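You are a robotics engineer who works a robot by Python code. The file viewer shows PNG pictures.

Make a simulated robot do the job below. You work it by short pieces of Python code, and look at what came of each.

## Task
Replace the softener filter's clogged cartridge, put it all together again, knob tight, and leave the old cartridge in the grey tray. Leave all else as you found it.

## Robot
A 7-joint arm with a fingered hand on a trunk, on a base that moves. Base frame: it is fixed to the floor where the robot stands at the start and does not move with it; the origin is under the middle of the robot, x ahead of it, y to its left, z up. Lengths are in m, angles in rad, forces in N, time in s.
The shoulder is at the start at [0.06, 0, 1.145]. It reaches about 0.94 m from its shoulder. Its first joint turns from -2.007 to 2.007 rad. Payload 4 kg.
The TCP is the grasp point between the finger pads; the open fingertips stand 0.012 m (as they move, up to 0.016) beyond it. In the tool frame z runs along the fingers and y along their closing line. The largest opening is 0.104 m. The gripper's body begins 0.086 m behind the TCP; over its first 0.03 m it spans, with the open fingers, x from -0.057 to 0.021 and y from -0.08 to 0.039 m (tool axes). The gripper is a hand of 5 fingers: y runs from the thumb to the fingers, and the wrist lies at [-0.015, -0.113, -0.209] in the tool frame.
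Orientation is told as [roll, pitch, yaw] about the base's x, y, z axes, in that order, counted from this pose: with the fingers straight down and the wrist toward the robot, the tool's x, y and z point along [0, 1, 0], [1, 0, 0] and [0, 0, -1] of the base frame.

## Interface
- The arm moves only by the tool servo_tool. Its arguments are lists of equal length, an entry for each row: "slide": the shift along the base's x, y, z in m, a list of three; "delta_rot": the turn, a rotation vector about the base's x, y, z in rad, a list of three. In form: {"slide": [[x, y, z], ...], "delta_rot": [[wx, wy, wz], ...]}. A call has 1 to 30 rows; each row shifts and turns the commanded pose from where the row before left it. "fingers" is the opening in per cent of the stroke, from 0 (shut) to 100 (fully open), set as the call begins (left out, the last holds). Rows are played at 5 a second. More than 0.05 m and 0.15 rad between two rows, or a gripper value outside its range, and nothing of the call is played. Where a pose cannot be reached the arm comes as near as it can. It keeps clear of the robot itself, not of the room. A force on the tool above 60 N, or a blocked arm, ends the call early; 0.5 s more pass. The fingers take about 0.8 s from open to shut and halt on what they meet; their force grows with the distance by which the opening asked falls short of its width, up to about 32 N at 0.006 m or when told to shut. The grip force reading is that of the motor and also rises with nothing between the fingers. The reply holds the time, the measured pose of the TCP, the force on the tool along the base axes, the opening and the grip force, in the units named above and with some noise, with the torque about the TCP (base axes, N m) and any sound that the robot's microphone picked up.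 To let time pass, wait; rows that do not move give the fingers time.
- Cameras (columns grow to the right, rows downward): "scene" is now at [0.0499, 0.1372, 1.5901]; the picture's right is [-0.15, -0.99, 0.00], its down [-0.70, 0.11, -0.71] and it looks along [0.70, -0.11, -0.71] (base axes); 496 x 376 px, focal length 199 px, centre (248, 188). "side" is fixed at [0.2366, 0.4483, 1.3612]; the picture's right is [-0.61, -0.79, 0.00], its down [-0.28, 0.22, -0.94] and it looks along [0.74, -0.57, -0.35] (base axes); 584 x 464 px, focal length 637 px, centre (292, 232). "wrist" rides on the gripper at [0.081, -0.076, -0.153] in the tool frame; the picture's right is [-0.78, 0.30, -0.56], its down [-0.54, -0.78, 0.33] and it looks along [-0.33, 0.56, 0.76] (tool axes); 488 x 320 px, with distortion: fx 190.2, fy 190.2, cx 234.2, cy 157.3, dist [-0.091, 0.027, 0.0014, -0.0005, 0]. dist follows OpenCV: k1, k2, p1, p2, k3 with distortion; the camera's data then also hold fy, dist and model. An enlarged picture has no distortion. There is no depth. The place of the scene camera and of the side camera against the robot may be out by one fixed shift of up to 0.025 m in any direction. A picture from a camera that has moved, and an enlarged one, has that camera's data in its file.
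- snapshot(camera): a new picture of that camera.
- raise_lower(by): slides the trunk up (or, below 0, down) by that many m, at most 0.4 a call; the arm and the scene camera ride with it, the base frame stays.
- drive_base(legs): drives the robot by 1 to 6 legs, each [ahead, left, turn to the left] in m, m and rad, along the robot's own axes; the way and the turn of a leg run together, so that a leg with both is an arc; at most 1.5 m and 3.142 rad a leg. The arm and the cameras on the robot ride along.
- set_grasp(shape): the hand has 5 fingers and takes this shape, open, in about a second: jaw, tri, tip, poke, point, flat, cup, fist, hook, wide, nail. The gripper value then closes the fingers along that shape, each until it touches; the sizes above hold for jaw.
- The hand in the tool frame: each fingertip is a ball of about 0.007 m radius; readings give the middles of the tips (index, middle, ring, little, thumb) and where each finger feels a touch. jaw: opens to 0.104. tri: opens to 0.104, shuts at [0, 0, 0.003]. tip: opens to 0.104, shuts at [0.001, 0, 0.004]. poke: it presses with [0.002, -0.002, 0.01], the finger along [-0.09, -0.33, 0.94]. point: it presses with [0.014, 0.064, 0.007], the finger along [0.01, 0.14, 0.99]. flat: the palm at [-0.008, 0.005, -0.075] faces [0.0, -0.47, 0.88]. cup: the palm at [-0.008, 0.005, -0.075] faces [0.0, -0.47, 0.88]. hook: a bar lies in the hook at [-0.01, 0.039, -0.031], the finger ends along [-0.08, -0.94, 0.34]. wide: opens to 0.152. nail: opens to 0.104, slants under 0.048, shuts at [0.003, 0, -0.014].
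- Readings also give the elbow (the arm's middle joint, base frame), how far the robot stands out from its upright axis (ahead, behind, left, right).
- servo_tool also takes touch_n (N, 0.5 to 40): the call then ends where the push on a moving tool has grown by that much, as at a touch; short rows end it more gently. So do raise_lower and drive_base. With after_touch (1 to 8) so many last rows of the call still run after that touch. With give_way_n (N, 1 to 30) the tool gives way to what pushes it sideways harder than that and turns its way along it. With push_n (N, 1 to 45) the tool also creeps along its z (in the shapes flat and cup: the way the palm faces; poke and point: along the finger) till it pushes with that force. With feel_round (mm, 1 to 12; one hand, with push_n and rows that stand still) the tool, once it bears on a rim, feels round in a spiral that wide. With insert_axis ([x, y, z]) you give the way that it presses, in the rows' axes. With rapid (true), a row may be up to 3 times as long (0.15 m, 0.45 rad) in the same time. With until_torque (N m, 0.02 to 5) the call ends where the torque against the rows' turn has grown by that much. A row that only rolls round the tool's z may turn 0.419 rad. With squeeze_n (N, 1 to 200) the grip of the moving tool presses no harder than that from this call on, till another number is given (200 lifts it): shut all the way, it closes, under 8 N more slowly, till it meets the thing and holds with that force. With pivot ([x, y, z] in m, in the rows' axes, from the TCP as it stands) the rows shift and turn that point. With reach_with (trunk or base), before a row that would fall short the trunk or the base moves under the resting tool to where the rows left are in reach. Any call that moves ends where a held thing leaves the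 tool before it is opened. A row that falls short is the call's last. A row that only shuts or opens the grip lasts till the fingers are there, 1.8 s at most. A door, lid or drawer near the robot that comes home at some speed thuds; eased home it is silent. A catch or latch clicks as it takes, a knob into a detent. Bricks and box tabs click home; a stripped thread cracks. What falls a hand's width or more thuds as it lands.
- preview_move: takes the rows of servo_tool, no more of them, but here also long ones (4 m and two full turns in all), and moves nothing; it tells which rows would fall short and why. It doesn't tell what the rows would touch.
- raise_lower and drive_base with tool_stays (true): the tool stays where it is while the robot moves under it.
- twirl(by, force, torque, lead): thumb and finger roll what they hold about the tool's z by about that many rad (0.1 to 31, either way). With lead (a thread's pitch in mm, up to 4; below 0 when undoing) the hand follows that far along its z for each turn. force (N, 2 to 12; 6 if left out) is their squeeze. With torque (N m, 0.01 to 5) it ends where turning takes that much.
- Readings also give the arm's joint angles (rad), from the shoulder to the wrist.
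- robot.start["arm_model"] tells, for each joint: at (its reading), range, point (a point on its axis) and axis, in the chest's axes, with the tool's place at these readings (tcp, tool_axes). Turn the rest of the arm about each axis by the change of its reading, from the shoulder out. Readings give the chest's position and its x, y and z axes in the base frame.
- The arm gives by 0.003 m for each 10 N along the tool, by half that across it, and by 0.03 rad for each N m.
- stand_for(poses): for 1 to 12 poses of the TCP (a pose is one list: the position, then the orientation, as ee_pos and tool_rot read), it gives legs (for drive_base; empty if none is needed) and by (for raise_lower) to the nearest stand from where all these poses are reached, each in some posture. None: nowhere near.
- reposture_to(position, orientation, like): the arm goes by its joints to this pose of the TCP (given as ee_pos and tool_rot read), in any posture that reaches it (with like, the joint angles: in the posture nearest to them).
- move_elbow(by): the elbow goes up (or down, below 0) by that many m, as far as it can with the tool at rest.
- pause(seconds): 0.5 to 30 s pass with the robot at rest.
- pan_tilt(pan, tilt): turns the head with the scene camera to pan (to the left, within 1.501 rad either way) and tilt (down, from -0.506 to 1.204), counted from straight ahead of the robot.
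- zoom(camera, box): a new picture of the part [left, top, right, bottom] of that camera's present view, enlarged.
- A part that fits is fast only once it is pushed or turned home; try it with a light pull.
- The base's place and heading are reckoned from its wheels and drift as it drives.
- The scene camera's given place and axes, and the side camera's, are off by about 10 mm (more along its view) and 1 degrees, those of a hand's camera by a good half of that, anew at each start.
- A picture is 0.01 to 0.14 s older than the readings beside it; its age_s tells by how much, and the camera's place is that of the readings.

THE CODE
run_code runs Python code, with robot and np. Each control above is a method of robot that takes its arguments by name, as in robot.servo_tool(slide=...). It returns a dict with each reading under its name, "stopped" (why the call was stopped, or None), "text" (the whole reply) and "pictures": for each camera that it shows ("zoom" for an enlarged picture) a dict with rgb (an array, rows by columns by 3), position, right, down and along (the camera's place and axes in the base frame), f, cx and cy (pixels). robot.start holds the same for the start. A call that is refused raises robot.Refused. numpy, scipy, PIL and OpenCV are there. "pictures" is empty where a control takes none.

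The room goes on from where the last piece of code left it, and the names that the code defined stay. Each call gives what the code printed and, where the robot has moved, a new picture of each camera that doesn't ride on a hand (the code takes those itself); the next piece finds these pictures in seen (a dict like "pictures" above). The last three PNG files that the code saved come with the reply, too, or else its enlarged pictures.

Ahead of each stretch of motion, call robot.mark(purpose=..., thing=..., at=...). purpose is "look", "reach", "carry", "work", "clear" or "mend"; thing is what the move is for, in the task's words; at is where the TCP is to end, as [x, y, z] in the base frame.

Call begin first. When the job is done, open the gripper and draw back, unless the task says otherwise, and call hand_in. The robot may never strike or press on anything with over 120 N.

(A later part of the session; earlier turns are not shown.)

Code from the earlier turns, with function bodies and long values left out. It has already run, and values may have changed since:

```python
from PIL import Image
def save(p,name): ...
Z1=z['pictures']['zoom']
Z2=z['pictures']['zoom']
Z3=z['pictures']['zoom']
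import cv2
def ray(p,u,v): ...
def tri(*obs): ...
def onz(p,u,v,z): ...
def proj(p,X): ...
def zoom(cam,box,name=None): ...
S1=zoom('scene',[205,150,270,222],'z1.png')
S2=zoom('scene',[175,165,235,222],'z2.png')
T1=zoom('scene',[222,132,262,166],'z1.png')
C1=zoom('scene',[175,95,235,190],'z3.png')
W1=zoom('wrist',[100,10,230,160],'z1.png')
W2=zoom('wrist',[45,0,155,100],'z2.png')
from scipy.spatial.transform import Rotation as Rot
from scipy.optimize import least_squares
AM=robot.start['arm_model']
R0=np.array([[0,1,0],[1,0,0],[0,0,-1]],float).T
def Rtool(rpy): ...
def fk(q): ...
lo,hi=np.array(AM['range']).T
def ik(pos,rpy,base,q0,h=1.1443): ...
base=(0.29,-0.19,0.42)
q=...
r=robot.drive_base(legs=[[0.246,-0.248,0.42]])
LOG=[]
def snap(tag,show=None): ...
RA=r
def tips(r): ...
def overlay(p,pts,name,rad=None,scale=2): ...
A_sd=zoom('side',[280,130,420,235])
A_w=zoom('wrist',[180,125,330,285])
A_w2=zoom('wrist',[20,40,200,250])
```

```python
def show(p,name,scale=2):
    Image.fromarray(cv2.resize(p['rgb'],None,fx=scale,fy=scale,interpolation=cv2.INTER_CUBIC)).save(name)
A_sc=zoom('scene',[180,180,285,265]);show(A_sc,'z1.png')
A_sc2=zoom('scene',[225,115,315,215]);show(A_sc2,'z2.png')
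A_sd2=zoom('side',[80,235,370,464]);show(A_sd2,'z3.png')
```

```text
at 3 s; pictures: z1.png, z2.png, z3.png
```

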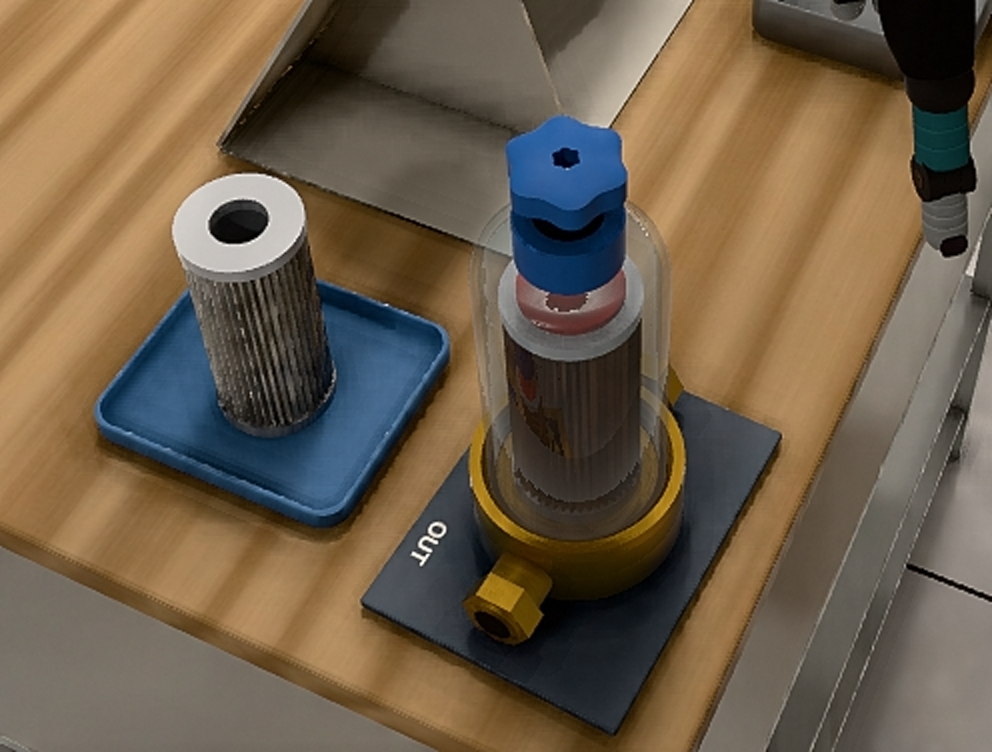

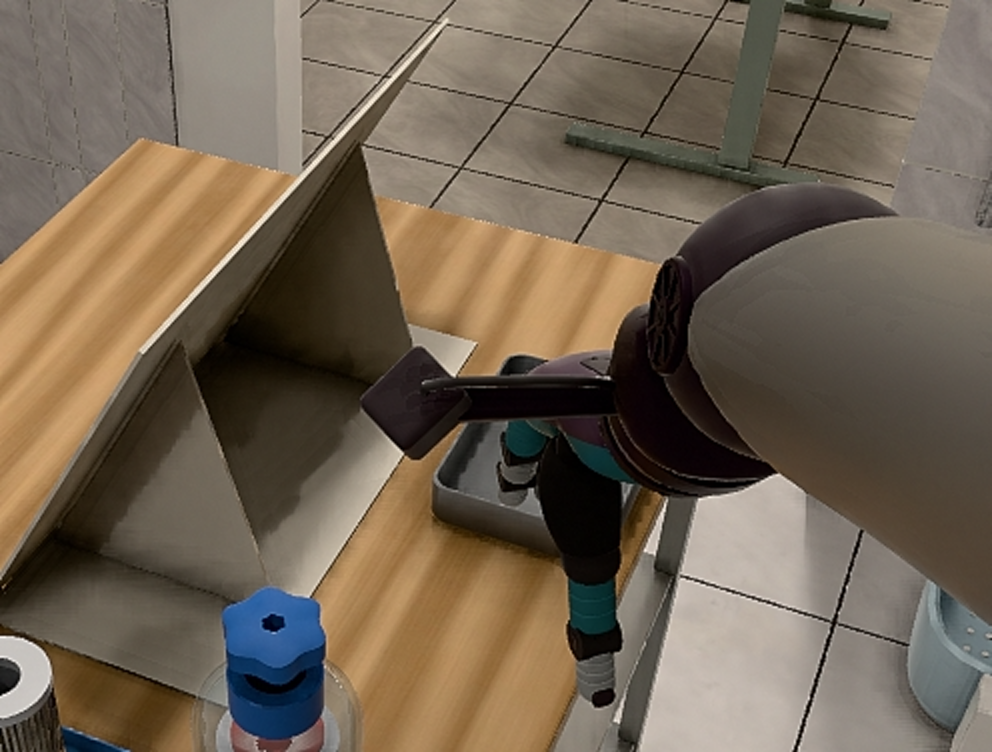

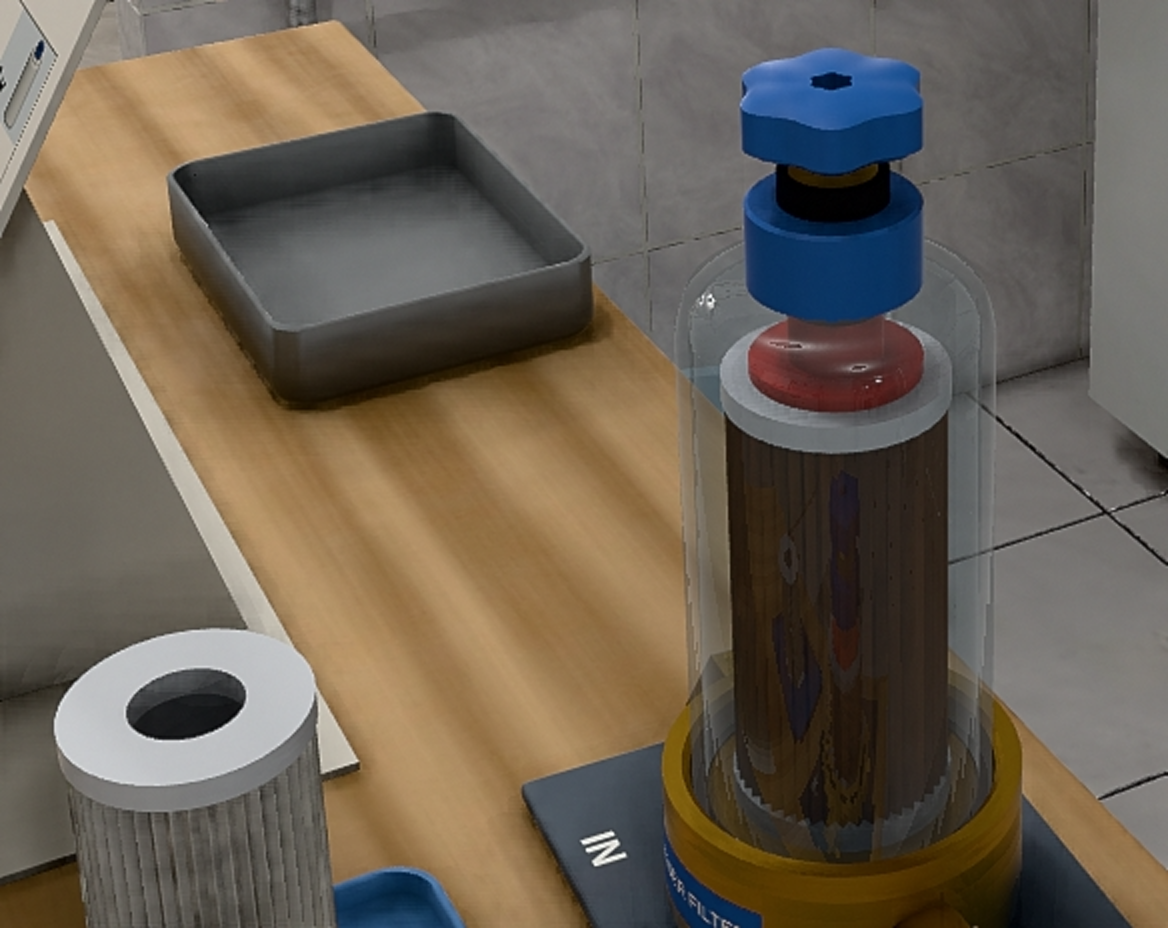

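```python
A_wf=LOG[-1]['w']
OBS=[]  # (name or fixed point, pic, cam, stand, u, v, sigma_px)
def add(n,p,cam,st,u,v,s=1.2,k=1): OBS.append((n,p,cam,st,u/k,v/k,s))
for n,l in dict(
 knob=[(S1,'sc',0,227.5,52.5,1),(Z3,'sd',1,277.5,57.5,1),(W1,'w',0,325.5,63.5,1),(A_w2,'w',1,431,269,2),(A_sc,'sc',1,566,157,2),(A_sd2,'sd',1,831,80,2)],
 cart=[(S2,'sc',0,197.5,107.5,1),(Z2,'sd',1,366.5,372.5,1),(W2,'w',0,259.5,62.5,1),(A_w2,'w',1,253,81,2),(A_sc,'sc',1,239,221,2),(A_sd2,'sd',1,186,704,2)],
 pNL=[(S1,'sc',0,156,335,1),(W1,'w',0,135,227,1),(A_w2,'w',1,180,402,2),(A_sc,'sc',1,361,603,2)],
 pNR=[(S1,'sc',0,304,342,1),(W1,'w',0,229,311,1),(A_w2,'w',1,271,616,2),(A_sc,'sc',1,613,729,2)],
 pFR=[(S1,'sc',0,316,205,1),(W1,'w',0,317,233,1),(A_w2,'w',1,569,475,2),(A_sc,'sc',1,781,433,2)],
 pFL=[(S1,'sc',0,186,198,1),(A_sd2,'sd',1,523,785,2)],
 cNR=[(S1,'sc',0,154,174,1),(A_sd2,'sd',1,359,764,2),(A_w2,'w',1,523,267,2),(W1,'w',0,243,130,1)],
 cFR=[(A_sd2,'sd',1,53,221,2),(A_w2,'w',1,834,190,2),(A_sc2,'sc',1,477,342,2),(T1,'sc',0,80,104,1)],
 ctF=[(C1,'sc',0,293,30,1),(Z1,'sd',1,133,10,1),(A_sc2,'sc',1,446,20,2)],
 ctN=[(C1,'sc',0,246,177,1),(Z1,'sd',1,320,243,1),(A_sc2,'sc',1,141,352,2)],
 tFR=[(A_sd2,'sd',1,336,19,2),(C1,'sc',0,440,137,1)],
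 tFL=[(C1,'sc',0,124,134,1),(A_sc2,'sc',1,141,138,2)]).items():
    for p,c,st,u,v,k in l: add(n,p,c,st,u,v,2.0 if n.startswith('ct') else 1.0,k)
tp=tips(RA)
for i,(u,v) in enumerate([(151,580),(204,553),(252,493),(313,333),(985,689)]): add(tp[i],A_sd,'sd',1,u,v,3,2)
for i,(u,v) in enumerate([(434,95),(477,123),(526,146),(607,159),(306,545)]): add(tp[i],A_w,'w',1,u,v,2,2)
add(tp[4],A_sc,'sc',1,944,232,2.5,2)
CAL=dict(w=np.zeros(6),sd=np.zeros(6),sc=np.zeros(6),odo=np.zeros(3))
def fix(p,cam,st=1,C=None):
    C=C or CAL;c=C[cam]
    Rc=np.array([p['right'],p['down'],p['along']]).T
    pos=np.array(p['position'])+Rc@c[:3];Rc=Rc@Rot.from_rotvec(c[3:]).as_matrix()
    if st==0:
        Rz=Rot.from_euler('z',C['odo'][2]).as_matrix();pos=Rz@pos+np.r_[C['odo'][:2],0];Rc=Rz@Rc
    q=dict(p);q.update(position=pos,right=Rc[:,0],down=Rc[:,1],along=Rc[:,2]);return q
PTS={}
EXTRA=[]
def ba():
    names=sorted({o[0] for o in OBS if isinstance(o[0],str)})
    X0=[tri(*[(fix(o[1],o[2],o[3]),o[4],o[5]) for o in OBS if isinstance(o[0],str) and o[0]==n])[0] for n in names]
    def un(x): return dict(w=x[:6],sd=x[6:12],sc=x[12:18],odo=x[18:21]),dict(zip(names,x[21:].reshape(-1,3)))
    def f(x):
        C,P=un(x);res=[]
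        for n,p,cam,st,u,v,s in OBS:
            X=P[n] if isinstance(n,str) else n
            res+=list((proj(fix(p,cam,st,C),X)-[u,v])/s)
        res+=list(C['w'][:3]/0.005)+list(C['w'][3:]/0.01)+list(C['sd'][:3]/0.016)+list(C['sd'][3:]/0.017)+list(C['sc'][:3]/0.016)+list(C['sc'][3:]/0.017)+list(C['odo']/[0.006,0.006,0.01])
        res+=[(P[a][2]-P[b][2])/0.0007 for a,b in [('pNL','pNR'),('pNR','pFR'),('pFR','pFL'),('cNR','cFR'),('tFR','tFL'),('ctF','ctN')]]
        for e in EXTRA: res+=list(e(P))
        return np.array(res)
    x0=np.r_[CAL['w'],CAL['sd'],CAL['sc'],CAL['odo'],np.ravel(X0)]
    s=least_squares(f,x0,loss='soft_l1',x_scale=0.01);C,P=un(s.x);CAL.update(C);PTS.update(P)
    cov=np.linalg.inv(s.jac.T@s.jac);sg=np.sqrt(np.diag(cov))[21:].reshape(-1,3)
    for k,v in C.items(): print(k,v)
    for n,g in zip(names,sg): print(n,P[n],g)
    e=f(s.x)[:2*len(OBS)].reshape(-1,2)
    print('rms',np.sqrt((e**2).mean()),[(o[0] if isinstance(o[0],str) else 'tip',o[2],o[3],x.round(1)) for o,x in zip(OBS,e) if np.abs(x).max()>1.8])
ba()
```

```text
w [ 0.0015 -0.0021  0.0022  0.0085  0.0019  0.0032]
sd [-0.011   0.0027  0.0216 -0.0105 -0.0085  0.0081]
sc [-0.0099 -0.0083  0.0182  0.0027 -0.0115 -0.0091]
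odo [-0.      0.0023 -0.0076]
cFR [1.2442 0.12   0.868 ] [0.0064 0.0036 0.0035]
cNR [0.8415 0.1857 0.8679] [0.003  0.0021 0.0035]
cart [0.7318 0.2741 0.9937] [0.0027 0.0023 0.0025]
ctF [1.2458 0.1607 1.1267] [0.007  0.0035 0.002 ]
ctN [0.8473 0.2248 1.1268] [0.0038 0.002  0.002 ]
knob [0.7038 0.1113 1.1114] [0.0015 0.0011 0.0011]
pFL [0.7982 0.1554 0.8716] [0.0028 0.002  0.0032]
pFR [0.7702 0.0326 0.8715] [0.0024 0.0016 0.0032]
pNL [0.635  0.1919 0.8711] [0.0025 0.0023 0.0032]
pNR [0.6082 0.0683 0.8713] [0.0021 0.0018 0.0032]
tFL [1.4734 0.4921 0.8655] [0.0116 0.0067 0.0051]
tFR [ 1.3827 -0.0831  0.8655] [0.0111 0.0057 0.005 ]
rms 0.9028192302627275 [('knob', 'w', 0, array([-0.3, -3.9])), ('cart', 'w', 0, array([ 2.4, -0.9])), ('cart', 'sc', 1, array([-0.1, -2. ])), ('pNL', 'sc', 1, array([-0.3, -2.4])), ('pNR', 'sc', 0, array([-0.4,  1.9])), ('pNR', 'w', 0, array([ 3. , -1.7])), ('tip', 'w', 1, array([ 0.3, -3.1]))]
at 3 s; pictures: none, as the robot has not moved
```

```python
ST={'r':RA}
def brief(r):
    ks=['clock','ee_pos','tool_rot','wrist_force','torque','opening','grip_force','fingertips','joint angles']
    print('stopped:',r['stopped'])
    skip=('elbow','trunk travel','robot x','stands out','chest','head pan','shape')
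    print('\n'.join(l for l in r['text'].split('\n') if not l.startswith(skip)))
def do(r,pr=True):
    ST['r']=r
    if pr: brief(r)
    return r
def cur(): return np.array(ST['r']['ee_pos'],float),np.array(ST['r']['tool_rot'],float)
def plan(wps,rpy=None,step=0.04,rstep=0.12,blend=0.03,start=None,rspan=(0,1),nmin=2):
    p0,r0=cur() if start is None else start
    P=[p0]+[np.array(w,float) for w in wps]
    pts=[P[0]]
    for i in range(1,len(P)-1):
        a,b,c=P[i-1],P[i],P[i+1];la,lc=np.linalg.norm(b-a),np.linalg.norm(c-b)
        bl=blend[i-1] if isinstance(blend,(list,tuple)) else blend
        d=min(bl,la*(0.5 if i>1 else 0.95),lc*(0.5 if i<len(P)-2 else 0.95))
        s=b+(a-b)/la*d;e=b+(c-b)/lc*d
        for t in np.linspace(0,1,12): pts.append((1-t)**2*s+2*t*(1-t)*b+t*t*e)
    pts.append(P[-1]);pts=np.array(pts)
    S=np.r_[0,np.cumsum(np.linalg.norm(np.diff(pts,axis=0),axis=1))];L=S[-1]
    rv=np.zeros(3) if rpy is None else (Rot.from_euler('xyz',rpy)*Rot.from_euler('xyz',r0).inv()).as_rotvec()
    for n in range(nmin,31):
        k=np.arange(n)+0.5;w=np.minimum(1,np.minimum(k,n-k)/2.0);f=np.r_[0,np.cumsum(w)]/w.sum()
        g=np.clip((f-rspan[0])/(rspan[1]-rspan[0]),0,1)
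        if np.diff(f).max()*L<=step and np.diff(g).max()*np.linalg.norm(rv)<=rstep: break
    Q=np.array([np.interp(f*L,S,pts[:,j]) for j in range(3)]).T
    return np.diff(Q,axis=0).tolist(),(np.diff(g)[:,None]*rv).tolist()
def go(wps,rpy=None,step=0.04,rstep=0.12,blend=0.03,rspan=(0,1),hold=0,nmin=2,pr=True,**kw):
    if np.ndim(wps)==1: wps=[wps]
    s,d=plan(wps,rpy,step,rstep,blend,None,rspan,nmin)
    s+=[[0,0,0]]*hold;d+=[[0,0,0]]*hold
    return do(robot.servo_tool(slide=s,delta_rot=d,**kw),pr)
def still(n=3,pr=True,**kw): return do(robot.servo_tool(slide=[[0,0,0]]*n,delta_rot=[[0,0,0]]*n,**kw),pr)
YAW=0.8
K=PTS['knob'].copy()
robot.mark(purpose='reach',thing='knob',at=[K[0],K[1],K[2]-0.010])
do(robot.set_grasp(shape='tip'))
r=go([[0.735,0.03,1.147],[K[0],K[1],1.145]],[0,0,YAW],fingers=66,step=0.035)
RB=r
B_w=zoom('wrist',[150,100,310,240]);overlay(fix(B_w,'w'),[K]+list(tips(r)),'z1.png',0.007)
B_sd=zoom('side',[225,170,355,300]);overlay(fix(B_sd,'sd'),[K]+list(tips(r)),'z2.png',0.007)
B_wf=snap('overknob','z3.png')
```

```text
stopped: None
clock: 3.5
ee_pos: [0.7448, -0.0036, 1.1311]
tool_rot: [-0.001, 0.001, 0.415]
wrist_force: [0.0, 0.0, -0.1]
torque: [-0.01, 0.01, 0.0]
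opening: 0.1033
grip_force: 0.1
fingertips: [[-0.0004, 0.0582, 0.0027], [-0.0094, -0.0046, -0.0434], [-0.0251, -0.0078, -0.0498], [-0.0373, -0.0095, -0.057], [0.0001, -0.0584, 0.0022]]
joint angles: [0.351, 0.019, 0.267, 2.011, 0.099, 0.469, -0.161]
stopped: None
clock: 6.3
ee_pos: [0.7032, 0.1098, 1.1463]
tool_rot: [0.002, 0.005, 0.801]
wrist_force: [0.9, 0.1, -0.3]
torque: [0.05, 0.0, -0.02]
opening: 0.0695
grip_force: 0.1
fingertips: [[0.0, 0.0408, 0.0033], [-0.0089, -0.0041, -0.047], [-0.0254, -0.0067, -0.0545], [-0.0352, -0.0089, -0.0623], [0.0003, -0.042, 0.0026]]
joint angles: [0.223, 0.073, 0.393, 1.909, 0.211, 0.546, -0.374]
joints allow a turn about the tool's z of: [0.0, -2.618]
at 6 s; pictures: scene, side, z1.png, z2.png, z3.png
```

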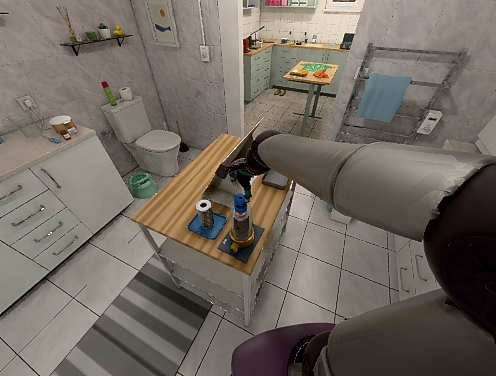

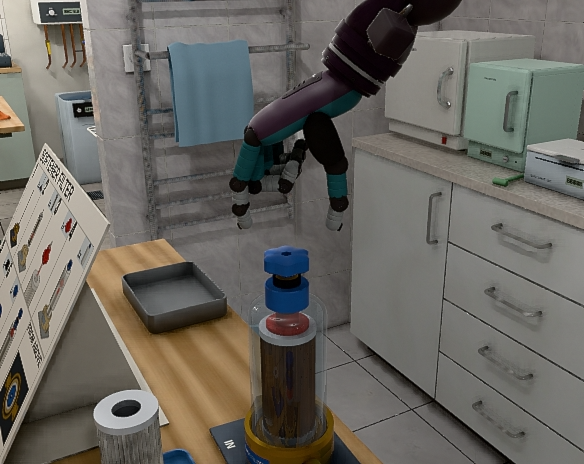

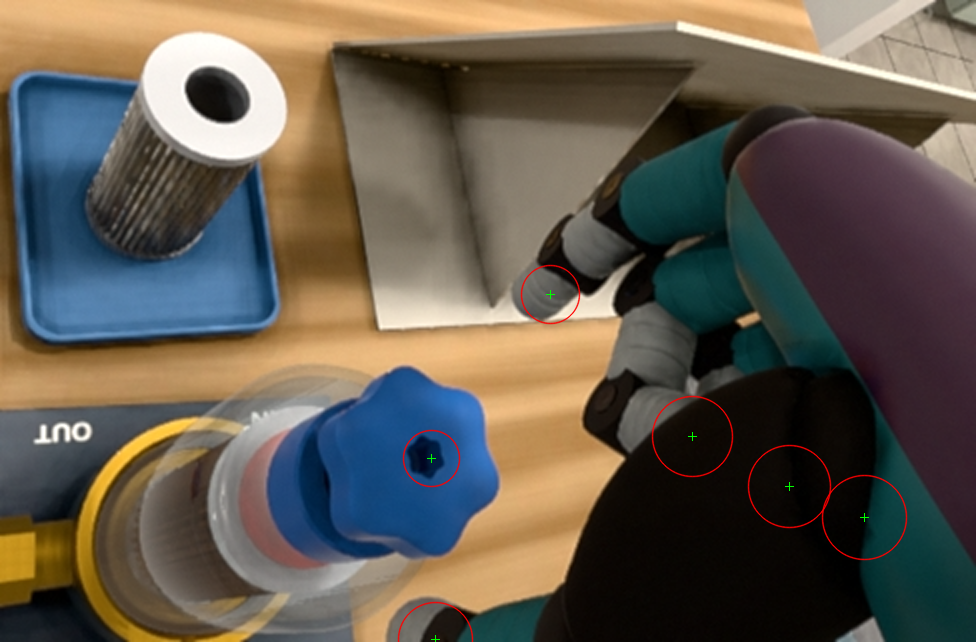

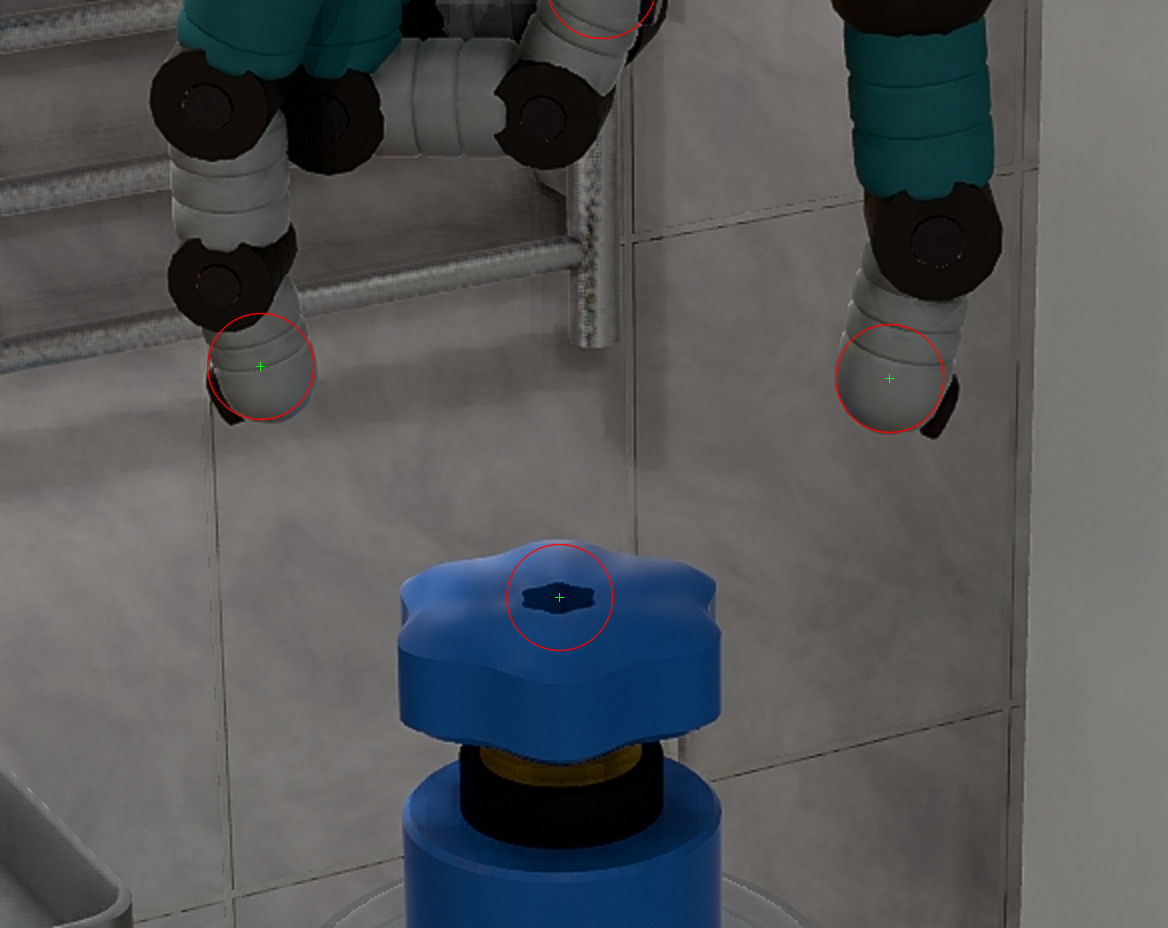

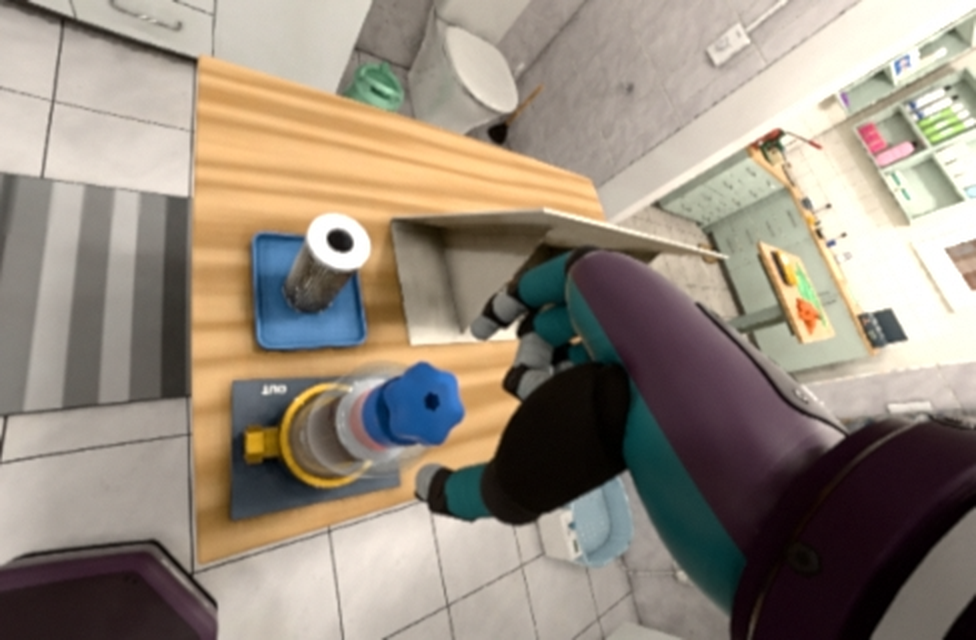

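```python
B_w2=zoom('wrist',[195,135,295,265]);overlay(fix(B_w2,'w'),[K]+list(tips(RB)),'z1.png',0.007,scale=3)
B_w3=zoom('wrist',[100,95,280,275]);show(B_w3,'z2.png',3)
B_sc=zoom('scene',[215,160,275,230]);overlay(fix(B_sc,'sc'),[K]+list(tips(RB)),'z3.png',0.007)
```

```text
at 6 s; pictures: z1.png, z2.png, z3.png
```

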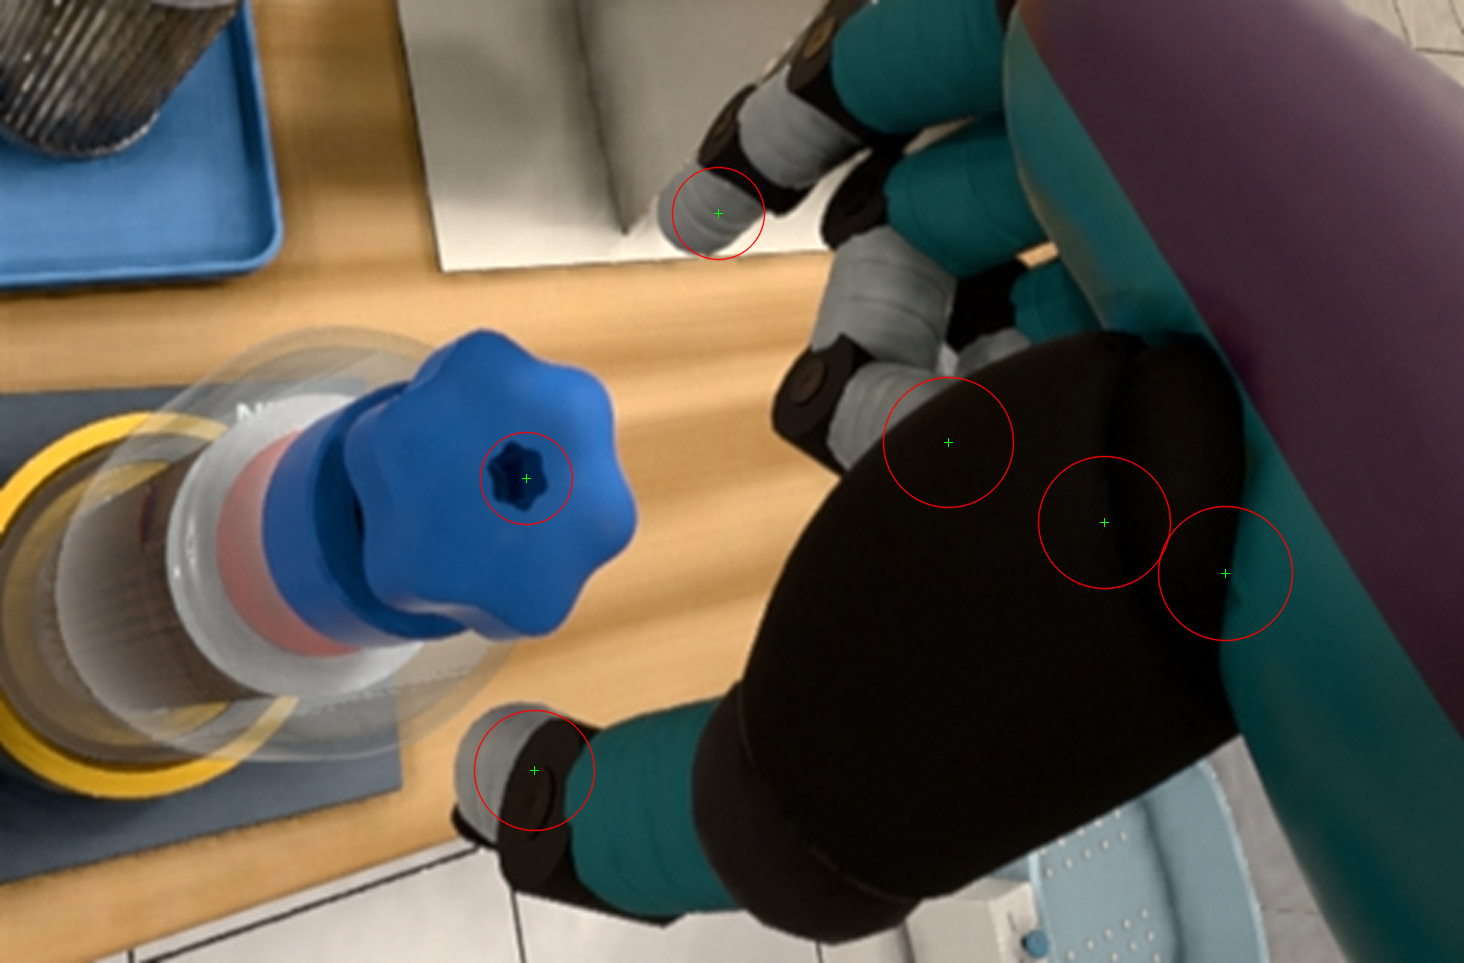

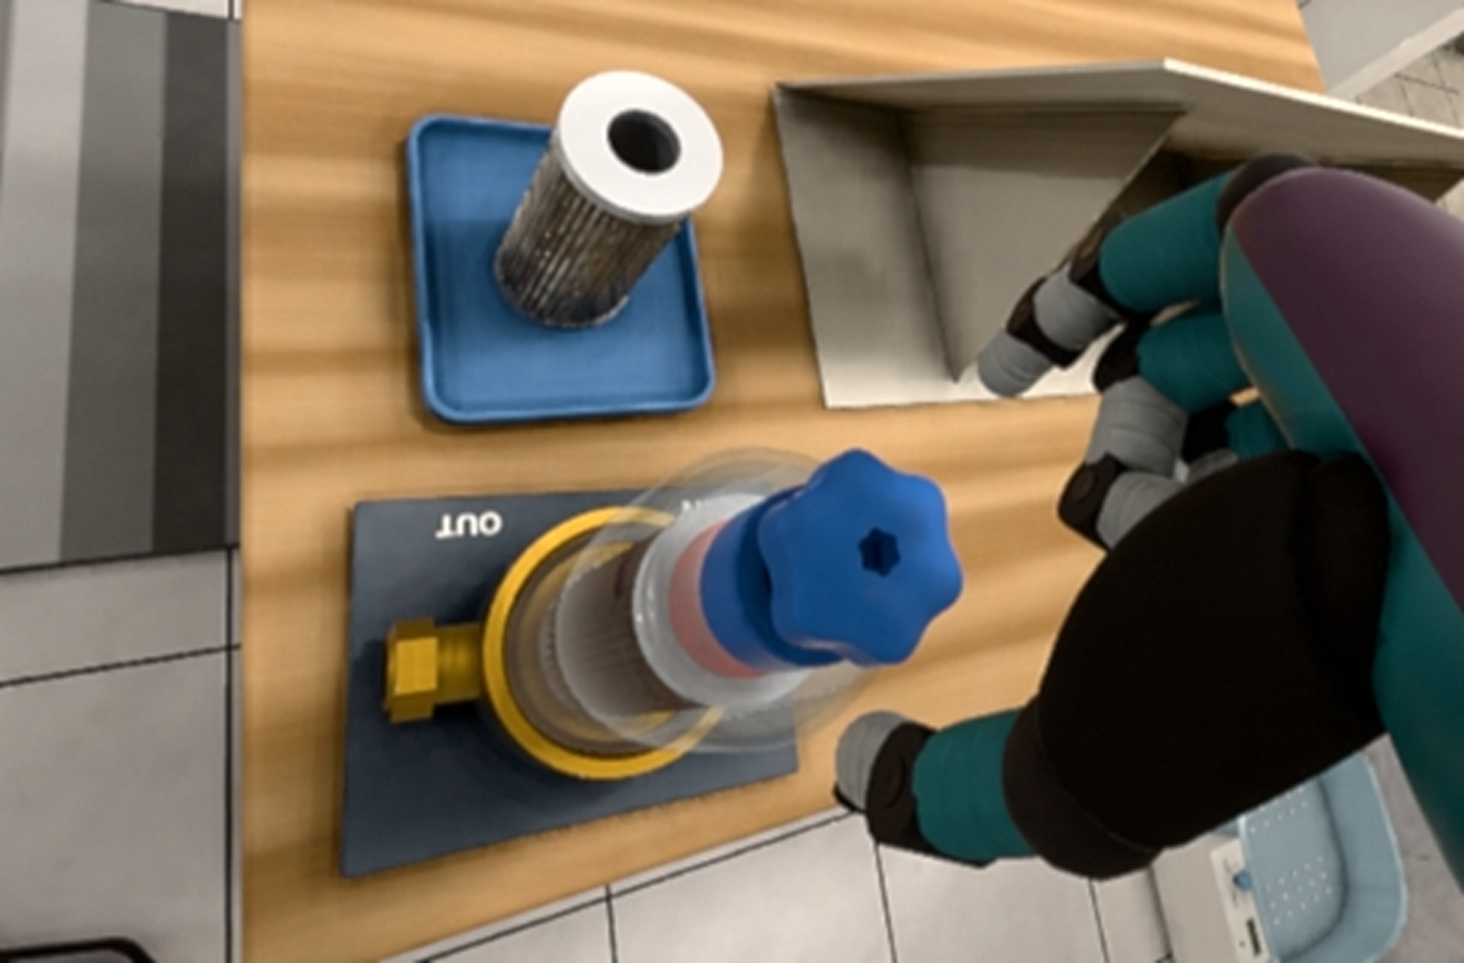

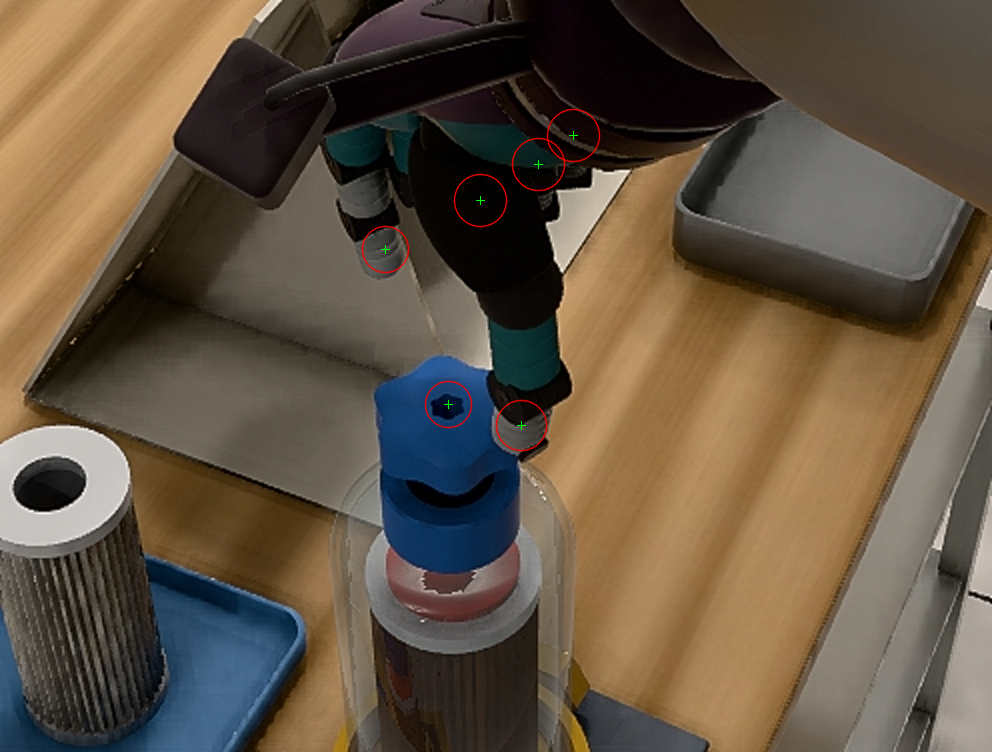

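```python
tp=tips(RB)
add('knob',B_w2,'w',1,518,476,0.8,3);add(tp[0],B_w2,'w',1,701,211,1.2,3);add(tp[4],B_w2,'w',1,515,763,1.5,3)
add('cart',B_w3,'w',1,644,141,0.8,3);add('pNL',B_w3,'w',1,356,503,1,3);add('pNR',B_w3,'w',1,343,877,1,3);add('pFR',B_w3,'w',1,797,769,1,3);add('cNR',B_w3,'w',1,828,407,1,3);add('ctN',B_w3,'w',1,1166,64,2,3)
add(tp[0],B_sd,'sd',1,265,373,2,2);add(tp[4],B_sd,'sd',1,890,380,2,2);add('knob',B_sd,'sd',1,559,598,1,2)
add(tp[0],B_sc,'sc',1,380,256,1.5,2);add(tp[4],B_sc,'sc',1,520,431,1.5,2);add('knob',B_sc,'sc',1,447,406,1,2)
ba()
K=PTS['knob'].copy()
def circ(c,r,n=90):
    a=np.linspace(0,2*np.pi,n);return np.array(c)+r*np.c_[np.cos(a),np.sin(a),0*a]
def rings(p,items,name,scale=2):
    im=cv2.resize(p['rgb'],None,fx=scale,fy=scale,interpolation=cv2.INTER_CUBIC)
    for c,r in items:
        for X in circ(c,r,48):
            u,v=proj(p,X)*scale
            cv2.circle(im,(int(u),int(v)),1,(0,255,0),-1)
    Image.fromarray(im).save(name)
def zr(p,u,v,ax):
    # height and radius of a point on the near side of a round part with upright axis ax
    o,d=ray(p,u,v);t=((ax[:2]-o[:2])@d[:2])/(d[:2]@d[:2]);X=o+t*d
    return X[2],np.linalg.norm(X[:2]-ax[:2])
p=fix(Z3,'sd')
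for nm,uv in dict(knobL=(183,100),washL=(219,170),washR=(339,170),collL=(186,220),collR=(374,220),capL=(190,360),capR=(374,360),neckL=(230,315),cartL=(162,390),cartR=(403,390),bowlL=(114,400),bowlR=(450,400),brassL=(231,152),brassR=(326,152)).items(): print(nm,np.round(zr(p,*uv,K),4))
def zfront(p,u,v,ax,r):
    o,d=ray(p,u,v);t=((ax[:2]-o[:2])@d[:2])/(d[:2]@d[:2])-r/np.linalg.norm(d[:2]);return (o+t*d)[2]
for nm,uv,rr in [('knob side top',(277,109),.023),('knob side bot',(277,155),.023),('washer top',(280,171),.0135),('washer bot',(280,206),.0135),('collar top',(280,228),.0212),('collar bot',(280,310),.0212),('cap flange bot',(282,406),.0212),('cart top',(283,421),.028),('cart rim bot',(283,446),.028)]: print(nm,round(zfront(p,*uv,K,rr),4))
```

```text
w [ 0.0033 -0.0018  0.0012  0.0098  0.0023  0.0035]
sd [-0.0114  0.0005  0.018  -0.0134 -0.0085  0.0109]
sc [-0.0088 -0.0107  0.0129  0.0012 -0.0118 -0.0076]
odo [-0.0019  0.0027 -0.0072]
cFR [1.2501 0.1199 0.8652] [0.0056 0.0024 0.0028]
cNR [0.8444 0.1864 0.8652] [0.0026 0.0013 0.0027]
cart [0.7333 0.2755 0.9932] [0.0015 0.001  0.0015]
ctF [1.2503 0.1605 1.1269] [0.0058 0.0023 0.0015]
ctN [0.8501 0.2252 1.127 ] [0.0025 0.0011 0.0014]
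knob [0.7049 0.111  1.1113] [0.0006 0.0004 0.0005]
pFL [0.8003 0.1561 0.8694] [0.0024 0.0013 0.0023]
pFR [0.7718 0.0318 0.8692] [0.0019 0.0012 0.0022]
pNL [0.6354 0.1927 0.8689] [0.0016 0.0012 0.0023]
pNR [0.6082 0.0677 0.8692] [0.0013 0.001  0.0022]
tFL [1.484  0.4959 0.8615] [0.0109 0.0047 0.0048]
tFR [ 1.3903 -0.0853  0.8615] [0.0105 0.0046 0.0047]
rms 0.9213485007432317 [('knob', 'w', 0, array([-0.3, -3.2])), ('cart', 'w', 0, array([ 3. , -1.2])), ('cart', 'sc', 1, array([-0.2, -2. ])), ('pNL', 'sc', 1, array([-0.2, -2. ])), ('pNR', 'sc', 0, array([-0.1,  1.8])), ('pNR', 'w', 0, array([ 2.9, -1.6])), ('tip', 'w', 1, array([-2.5,  0.5])), ('tip', 'w', 1, array([-2.4,  0.7])), ('tip', 'w', 1, array([-2.4,  0.4])), ('tip', 'w', 1, array([-1.8, -3.8]))]
knobL [1.1016 0.0218]
washL [1.0835 0.014 ]
washR [1.0829 0.0137]
collL [1.0711 0.022 ]
collR [1.0701 0.0217]
capL [1.034  0.0221]
capR [1.033  0.0216]
neckL [1.0456 0.0123]
cartL [1.0264 0.029 ]
cartR [1.0251 0.0285]
bowlL [1.0247 0.0405]
bowlR [1.0229 0.0397]
brassL [1.088  0.0111]
brassR [1.0875 0.0107]
knob side top 1.109
knob side bot 1.0979
washer top 1.0893
washer bot 1.0806
collar top 1.0789
collar bot 1.0581
cap flange bot 1.0331
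cart top 1.0332
cart rim bot 1.0266
at 6 s; pictures: none, as the robot has not moved
```

```python
robot.mark(purpose='reach',thing='knob',at=[K[0],K[1],1.107])
r=go([K[0],K[1],1.107],[0,0,YAW],fingers=57,step=0.015,touch_n=6)
C_sd0=zoom('side',[240,225,340,325],'z1.png')
robot.mark(purpose='work',thing='knob',at=[K[0],K[1],1.109])
r=do(robot.twirl(by=-6.28,force=10,lead=-2.0))
C_sd1=zoom('side',[240,225,340,325],'z2.png')
C_w=zoom('wrist',[195,135,295,265],'z3.png')
```

```text
stopped: None
clock: 8.4
ee_pos: [0.7033, 0.1111, 1.1054]
tool_rot: [-0.005, -0.001, 0.799]
wrist_force: [-0.3, -0.7, -0.3]
torque: [0.02, 0.03, 0.0]
opening: 0.0576
grip_force: 0.0
fingertips: [[0.0004, 0.0365, 0.0038], [-0.009, -0.0043, -0.0476], [-0.0245, -0.0073, -0.0555], [-0.037, -0.0084, -0.0614], [-0.0003, -0.037, 0.0032]]
joint angles: [0.211, 0.134, 0.393, 1.976, 0.202, 0.412, -0.386]
joints allow a turn about the tool's z of: [0.0, -3.142]
stopped: None
clock: 52.6
ee_pos: [0.7043, 0.1108, 1.1082]
tool_rot: [-0.002, 0.002, 1.829]
wrist_force: [-0.3, 0.5, -0.3]
mean force: [0.39, 0.22, -0.37]
torque: [-0.01, 0.02, -0.03]
opening: 0.0503
grip_force: 0.0
fingertips: [[-0.0006, 0.0326, 0.0041], [-0.0081, -0.004, -0.0471], [-0.025, -0.0069, -0.0554], [-0.037, -0.0084, -0.0614], [0.0003, -0.0335, 0.003]]
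joint angles: [0.553, 0.445, 0.707, 1.663, 0.405, 1.004, -1.534]
fingers rolled: -6.283
strokes: 5
at 53 s; pictures: scene, side, z1.png, z2.png, z3.png
```

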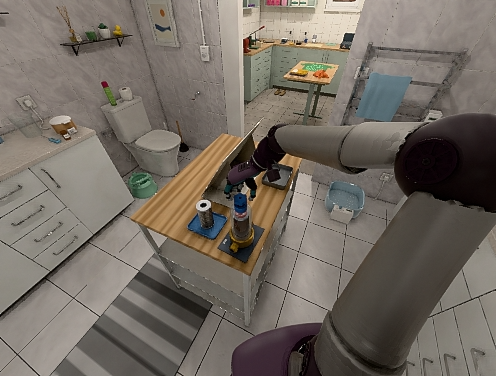

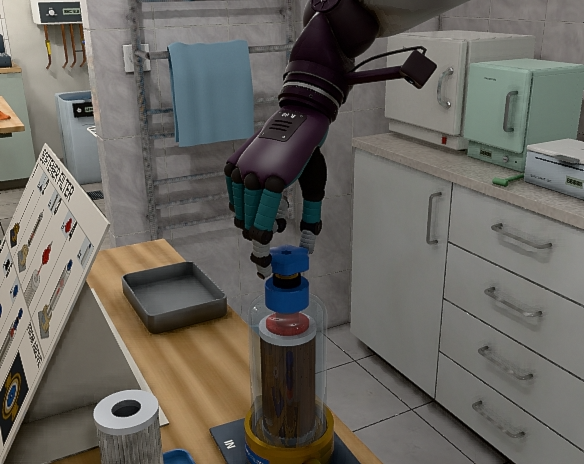

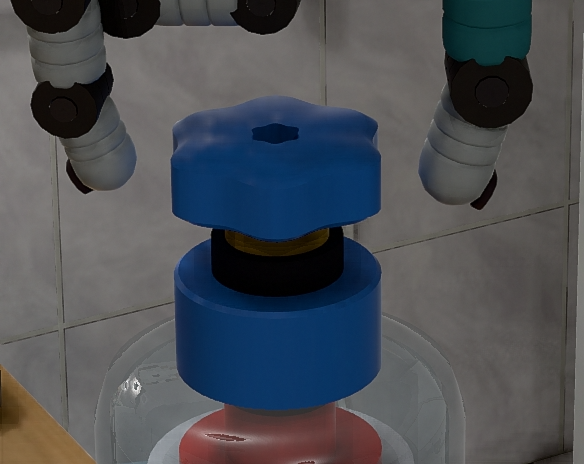

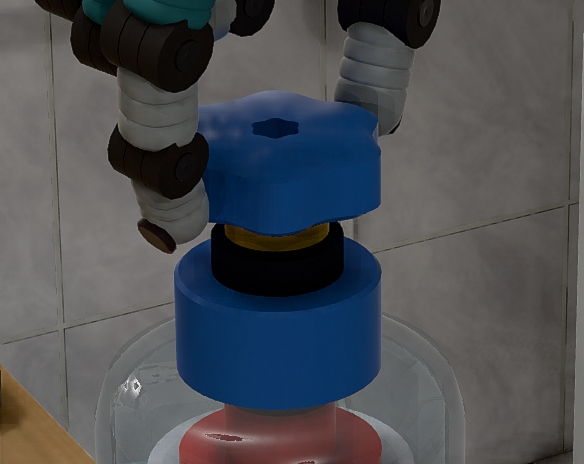

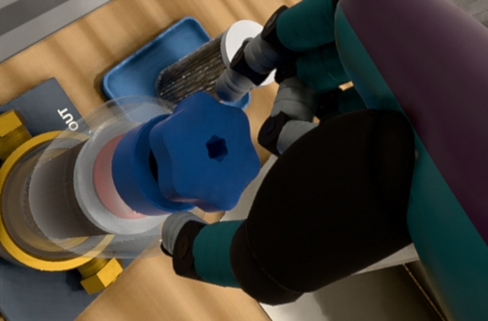

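```python
import time
t0=time.time()
robot.mark(purpose='work',thing='knob',at=[K[0],K[1],1.116])
r=do(robot.twirl(by=-31,force=8,lead=-1.5))
print(time.time()-t0)
C_sd2=zoom('side',[240,225,340,325],'z2.png')
C_w=zoom('wrist',[195,135,295,265],'z3.png')
```

```text
stopped: None
clock: 116.7
ee_pos: [0.7047, 0.1107, 1.1093]
tool_rot: [0.004, 0.003, -2.717]
wrist_force: [-1.8, -0.5, 0.7]
mean force: [-0.29, -0.31, -0.47]
torque: [0.04, -0.01, 0.01]
opening: 0.0512
grip_force: 0.0
fingertips: [[0.0003, 0.033, 0.0033], [-0.0081, -0.004, -0.0471], [-0.025, -0.0069, -0.0554], [-0.0358, -0.0083, -0.0612], [0.0002, -0.0344, 0.003]]
joint angles: [0.236, 0.876, 0.922, 1.122, -0.314, 1.969, -2.529]
fingers rolled: -10.123
strokes: 7
100.52599334716797
at 117 s; pictures: scene, side, z2.png, z3.png
```

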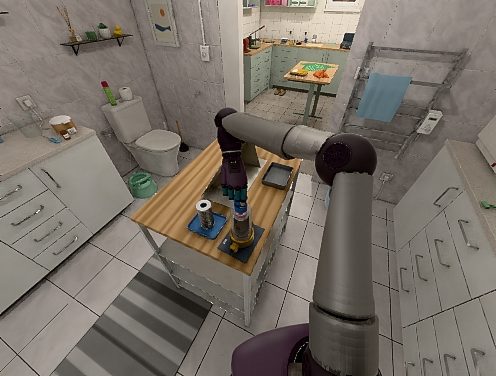

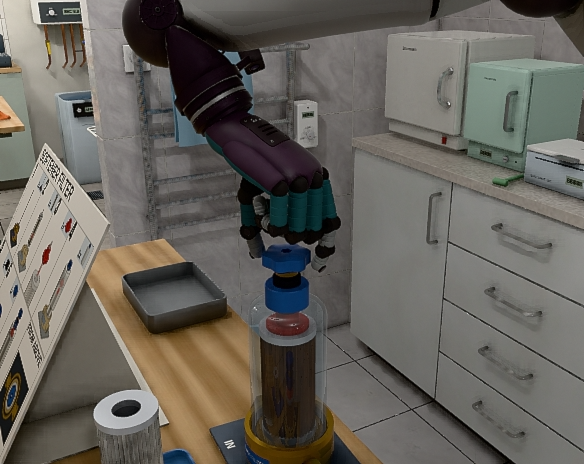

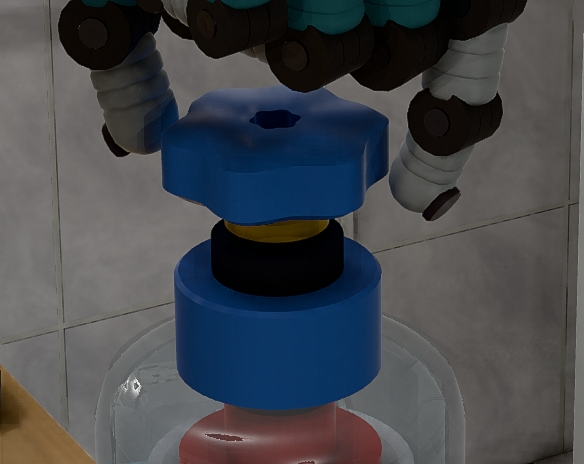

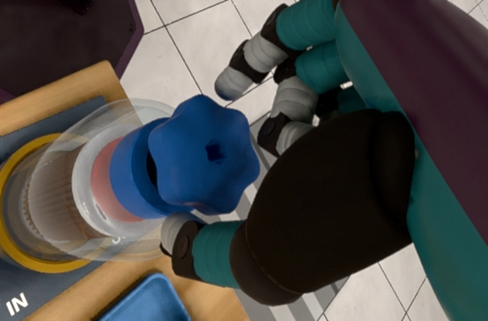

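```python
print(r['text'][-200:], {k:v for k,v in r.items() if k not in('pictures','text') and k not in RA})
D_w=C_w;RD=r
def wrap(a): return (a+np.pi)%(2*np.pi)-np.pi
def ease(n,ramp=2.0):
    k=np.arange(n)+0.5;w=np.minimum(1,np.minimum(k,n-k)/ramp);return w/w.sum()
def roll_rows(a,rate,ramp=1.5):
    n=2
    while ease(n,ramp).max()*abs(a)>rate: n+=1
    return ease(n,ramp)*a
def wind(a,target,fingers=60,rate=0.28,pr=False):
    # open, roll back about the upright axis by a, and settle on target
    p,rp=cur();rr=roll_rows(a,rate)
    s=[[0,0,0]]+[[0,0,0]]*len(rr);d=[[0,0,0]]+[[0,0,float(x)] for x in rr]
    s[-1]=(np.array(target)-p).tolist()
    if abs(rr[-1])>0.15: s=s[:-1]+[[0,0,0],s[-1]];d=d+[[0,0,0]]
    return do(robot.servo_tool(slide=s,delta_rot=d,fingers=fingers),pr)
KB=[240,215,340,315]
def knob_hole(p,zguess):
    q=fix(p,'sd');u,v=proj(q,[K[0],K[1],zguess]);g=p['rgb'].astype(float)
    u0,v0=int(u),int(v);sub=g[v0-22:v0+22,u0-36:u0+36];b=sub[...,2]
    thr=0.5*(np.percentile(b,5)+np.percentile(b,60));m=(b<thr).astype(np.uint8)
    n,l,st,ce=cv2.connectedComponentsWithStats(m);i=1+np.argmax(st[1:,4])
    uu,vv=ce[i]+[u0-36+0.5,v0-22+0.5];z,off=zr(q,uu,vv,K);return z,off,st[i,4]
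Y0=np.pi/6
r=wind(Y0-(2*np.pi-2.717),[K[0],K[1],1.1095],pr=True)
p=zoom('side',KB,'z1.png');print(knob_hole(p,1.1145),knob_hole(C_sd0,1.111))
```

```text
]
chest position: [0.2902, -0.1883, 1.1445]
chest axes: [[0.9157, 0.4018, -0.0019], [-0.4018, 0.9157, -0.0007], [0.0014, 0.0014, 1.0]]
head pan, tilt: [-0.15, 0.782]
fingers rolled: -10.123
strokes: 7 {'mean force': [-0.29, -0.31, -0.47], 'fingers rolled': -10.123, 'strokes': 7}
stopped: None
clock: 120.5
ee_pos: [0.7056, 0.1116, 1.11]
tool_rot: [0.001, 0.003, 0.524]
wrist_force: [-1.0, 0.4, 0.0]
torque: [-0.03, -0.01, -0.01]
opening: 0.0617
grip_force: 0.0
fingertips: [[-0.0002, 0.0375, 0.0047], [-0.0081, -0.004, -0.0471], [-0.025, -0.0069, -0.0554], [-0.0359, -0.0096, -0.0614], [0.0, -0.04, 0.0027]]
joint angles: [0.072, 0.112, 0.33, 1.981, -0.279, 0.428, 0.353]
joints allow a turn about the tool's z of: [0.0, 0.0]
(np.float64(1.1143994099049592), np.float64(5.72165987850108e-05), np.int32(702)) (np.float64(1.1111404988997562), np.float64(5.400529928008082e-05), np.int32(714))
at 120 s; pictures: scene, side, z1.png
```

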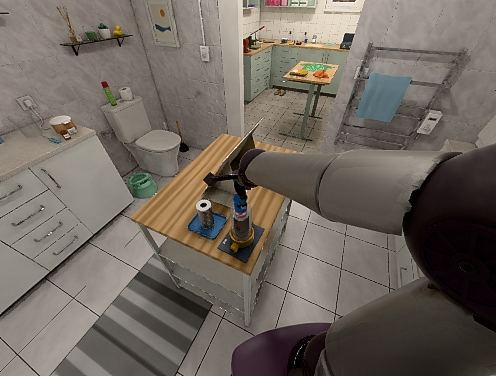

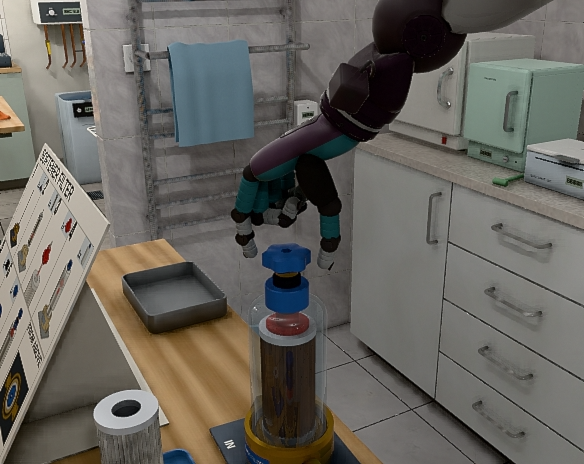

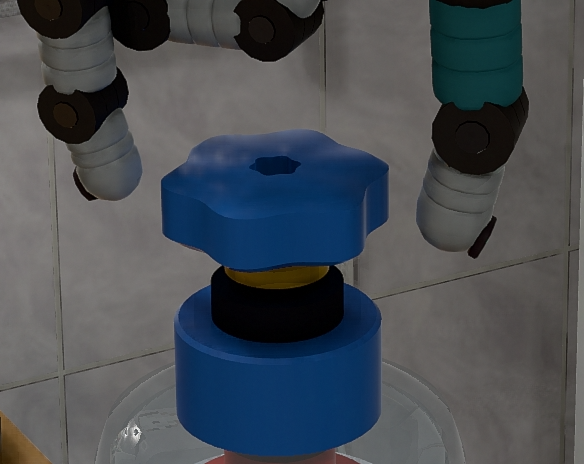

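```python
def stroke(a,dz,pull=0.0,sq=8,rate=0.148,hold=2,pr=False,**kw):
    rr=roll_rows(a,rate);n=len(rr)
    s=[[0,0,0]]+[[0,0,float(dz*x/a)+(pull/3 if i>=n-3 else 0)] for i,x in enumerate(rr)]+[[0,0,0]]*hold
    d=[[0,0,0]]+[[0,0,float(x)] for x in rr]+[[0,0,0]]*hold
    return do(robot.servo_tool(slide=s,delta_rot=d,fingers=0,squeeze_n=sq,**kw),pr)
robot.mark(purpose='work',thing='knob',at=[K[0],K[1],1.116])
r=stroke(2*np.pi/3,0.00042,0.0012,pr=True)
p=zoom('side',KB,'z1.png');zoom('wrist',[195,135,295,265],'z2.png')
print(knob_hole(p,1.115))
```

```text
stopped: None
clock: 125.5
ee_pos: [0.7049, 0.1105, 1.1107]
tool_rot: [0.002, 0.001, 2.612]
wrist_force: [0.6, 1.4, 0.6]
mean force: [-0.11, 1.06, -0.06]
torque: [0.02, 0.03, -0.06]
opening: 0.0397
grip_force: 8.2
fingertips: [[-0.0001, 0.0278, 0.0036], [-0.008, -0.0018, -0.0594], [-0.0253, -0.0049, -0.0659], [-0.037, -0.0054, -0.0699], [0.0006, -0.0289, 0.0025]]
touch: [[0.001, 0.0234, 0.0051], -, -, -, [-0.0019, -0.0238, 0.004]]
joint angles: [0.386, 0.67, 0.703, 1.339, 0.178, 1.517, -1.977]
joints allow a turn about the tool's z of: [1.745, -1.396]
(np.float64(1.1134527637607623), np.float64(0.0016775730772163923), np.int32(367))
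at 126 s; pictures: scene, side, z1.png, z2.png
```

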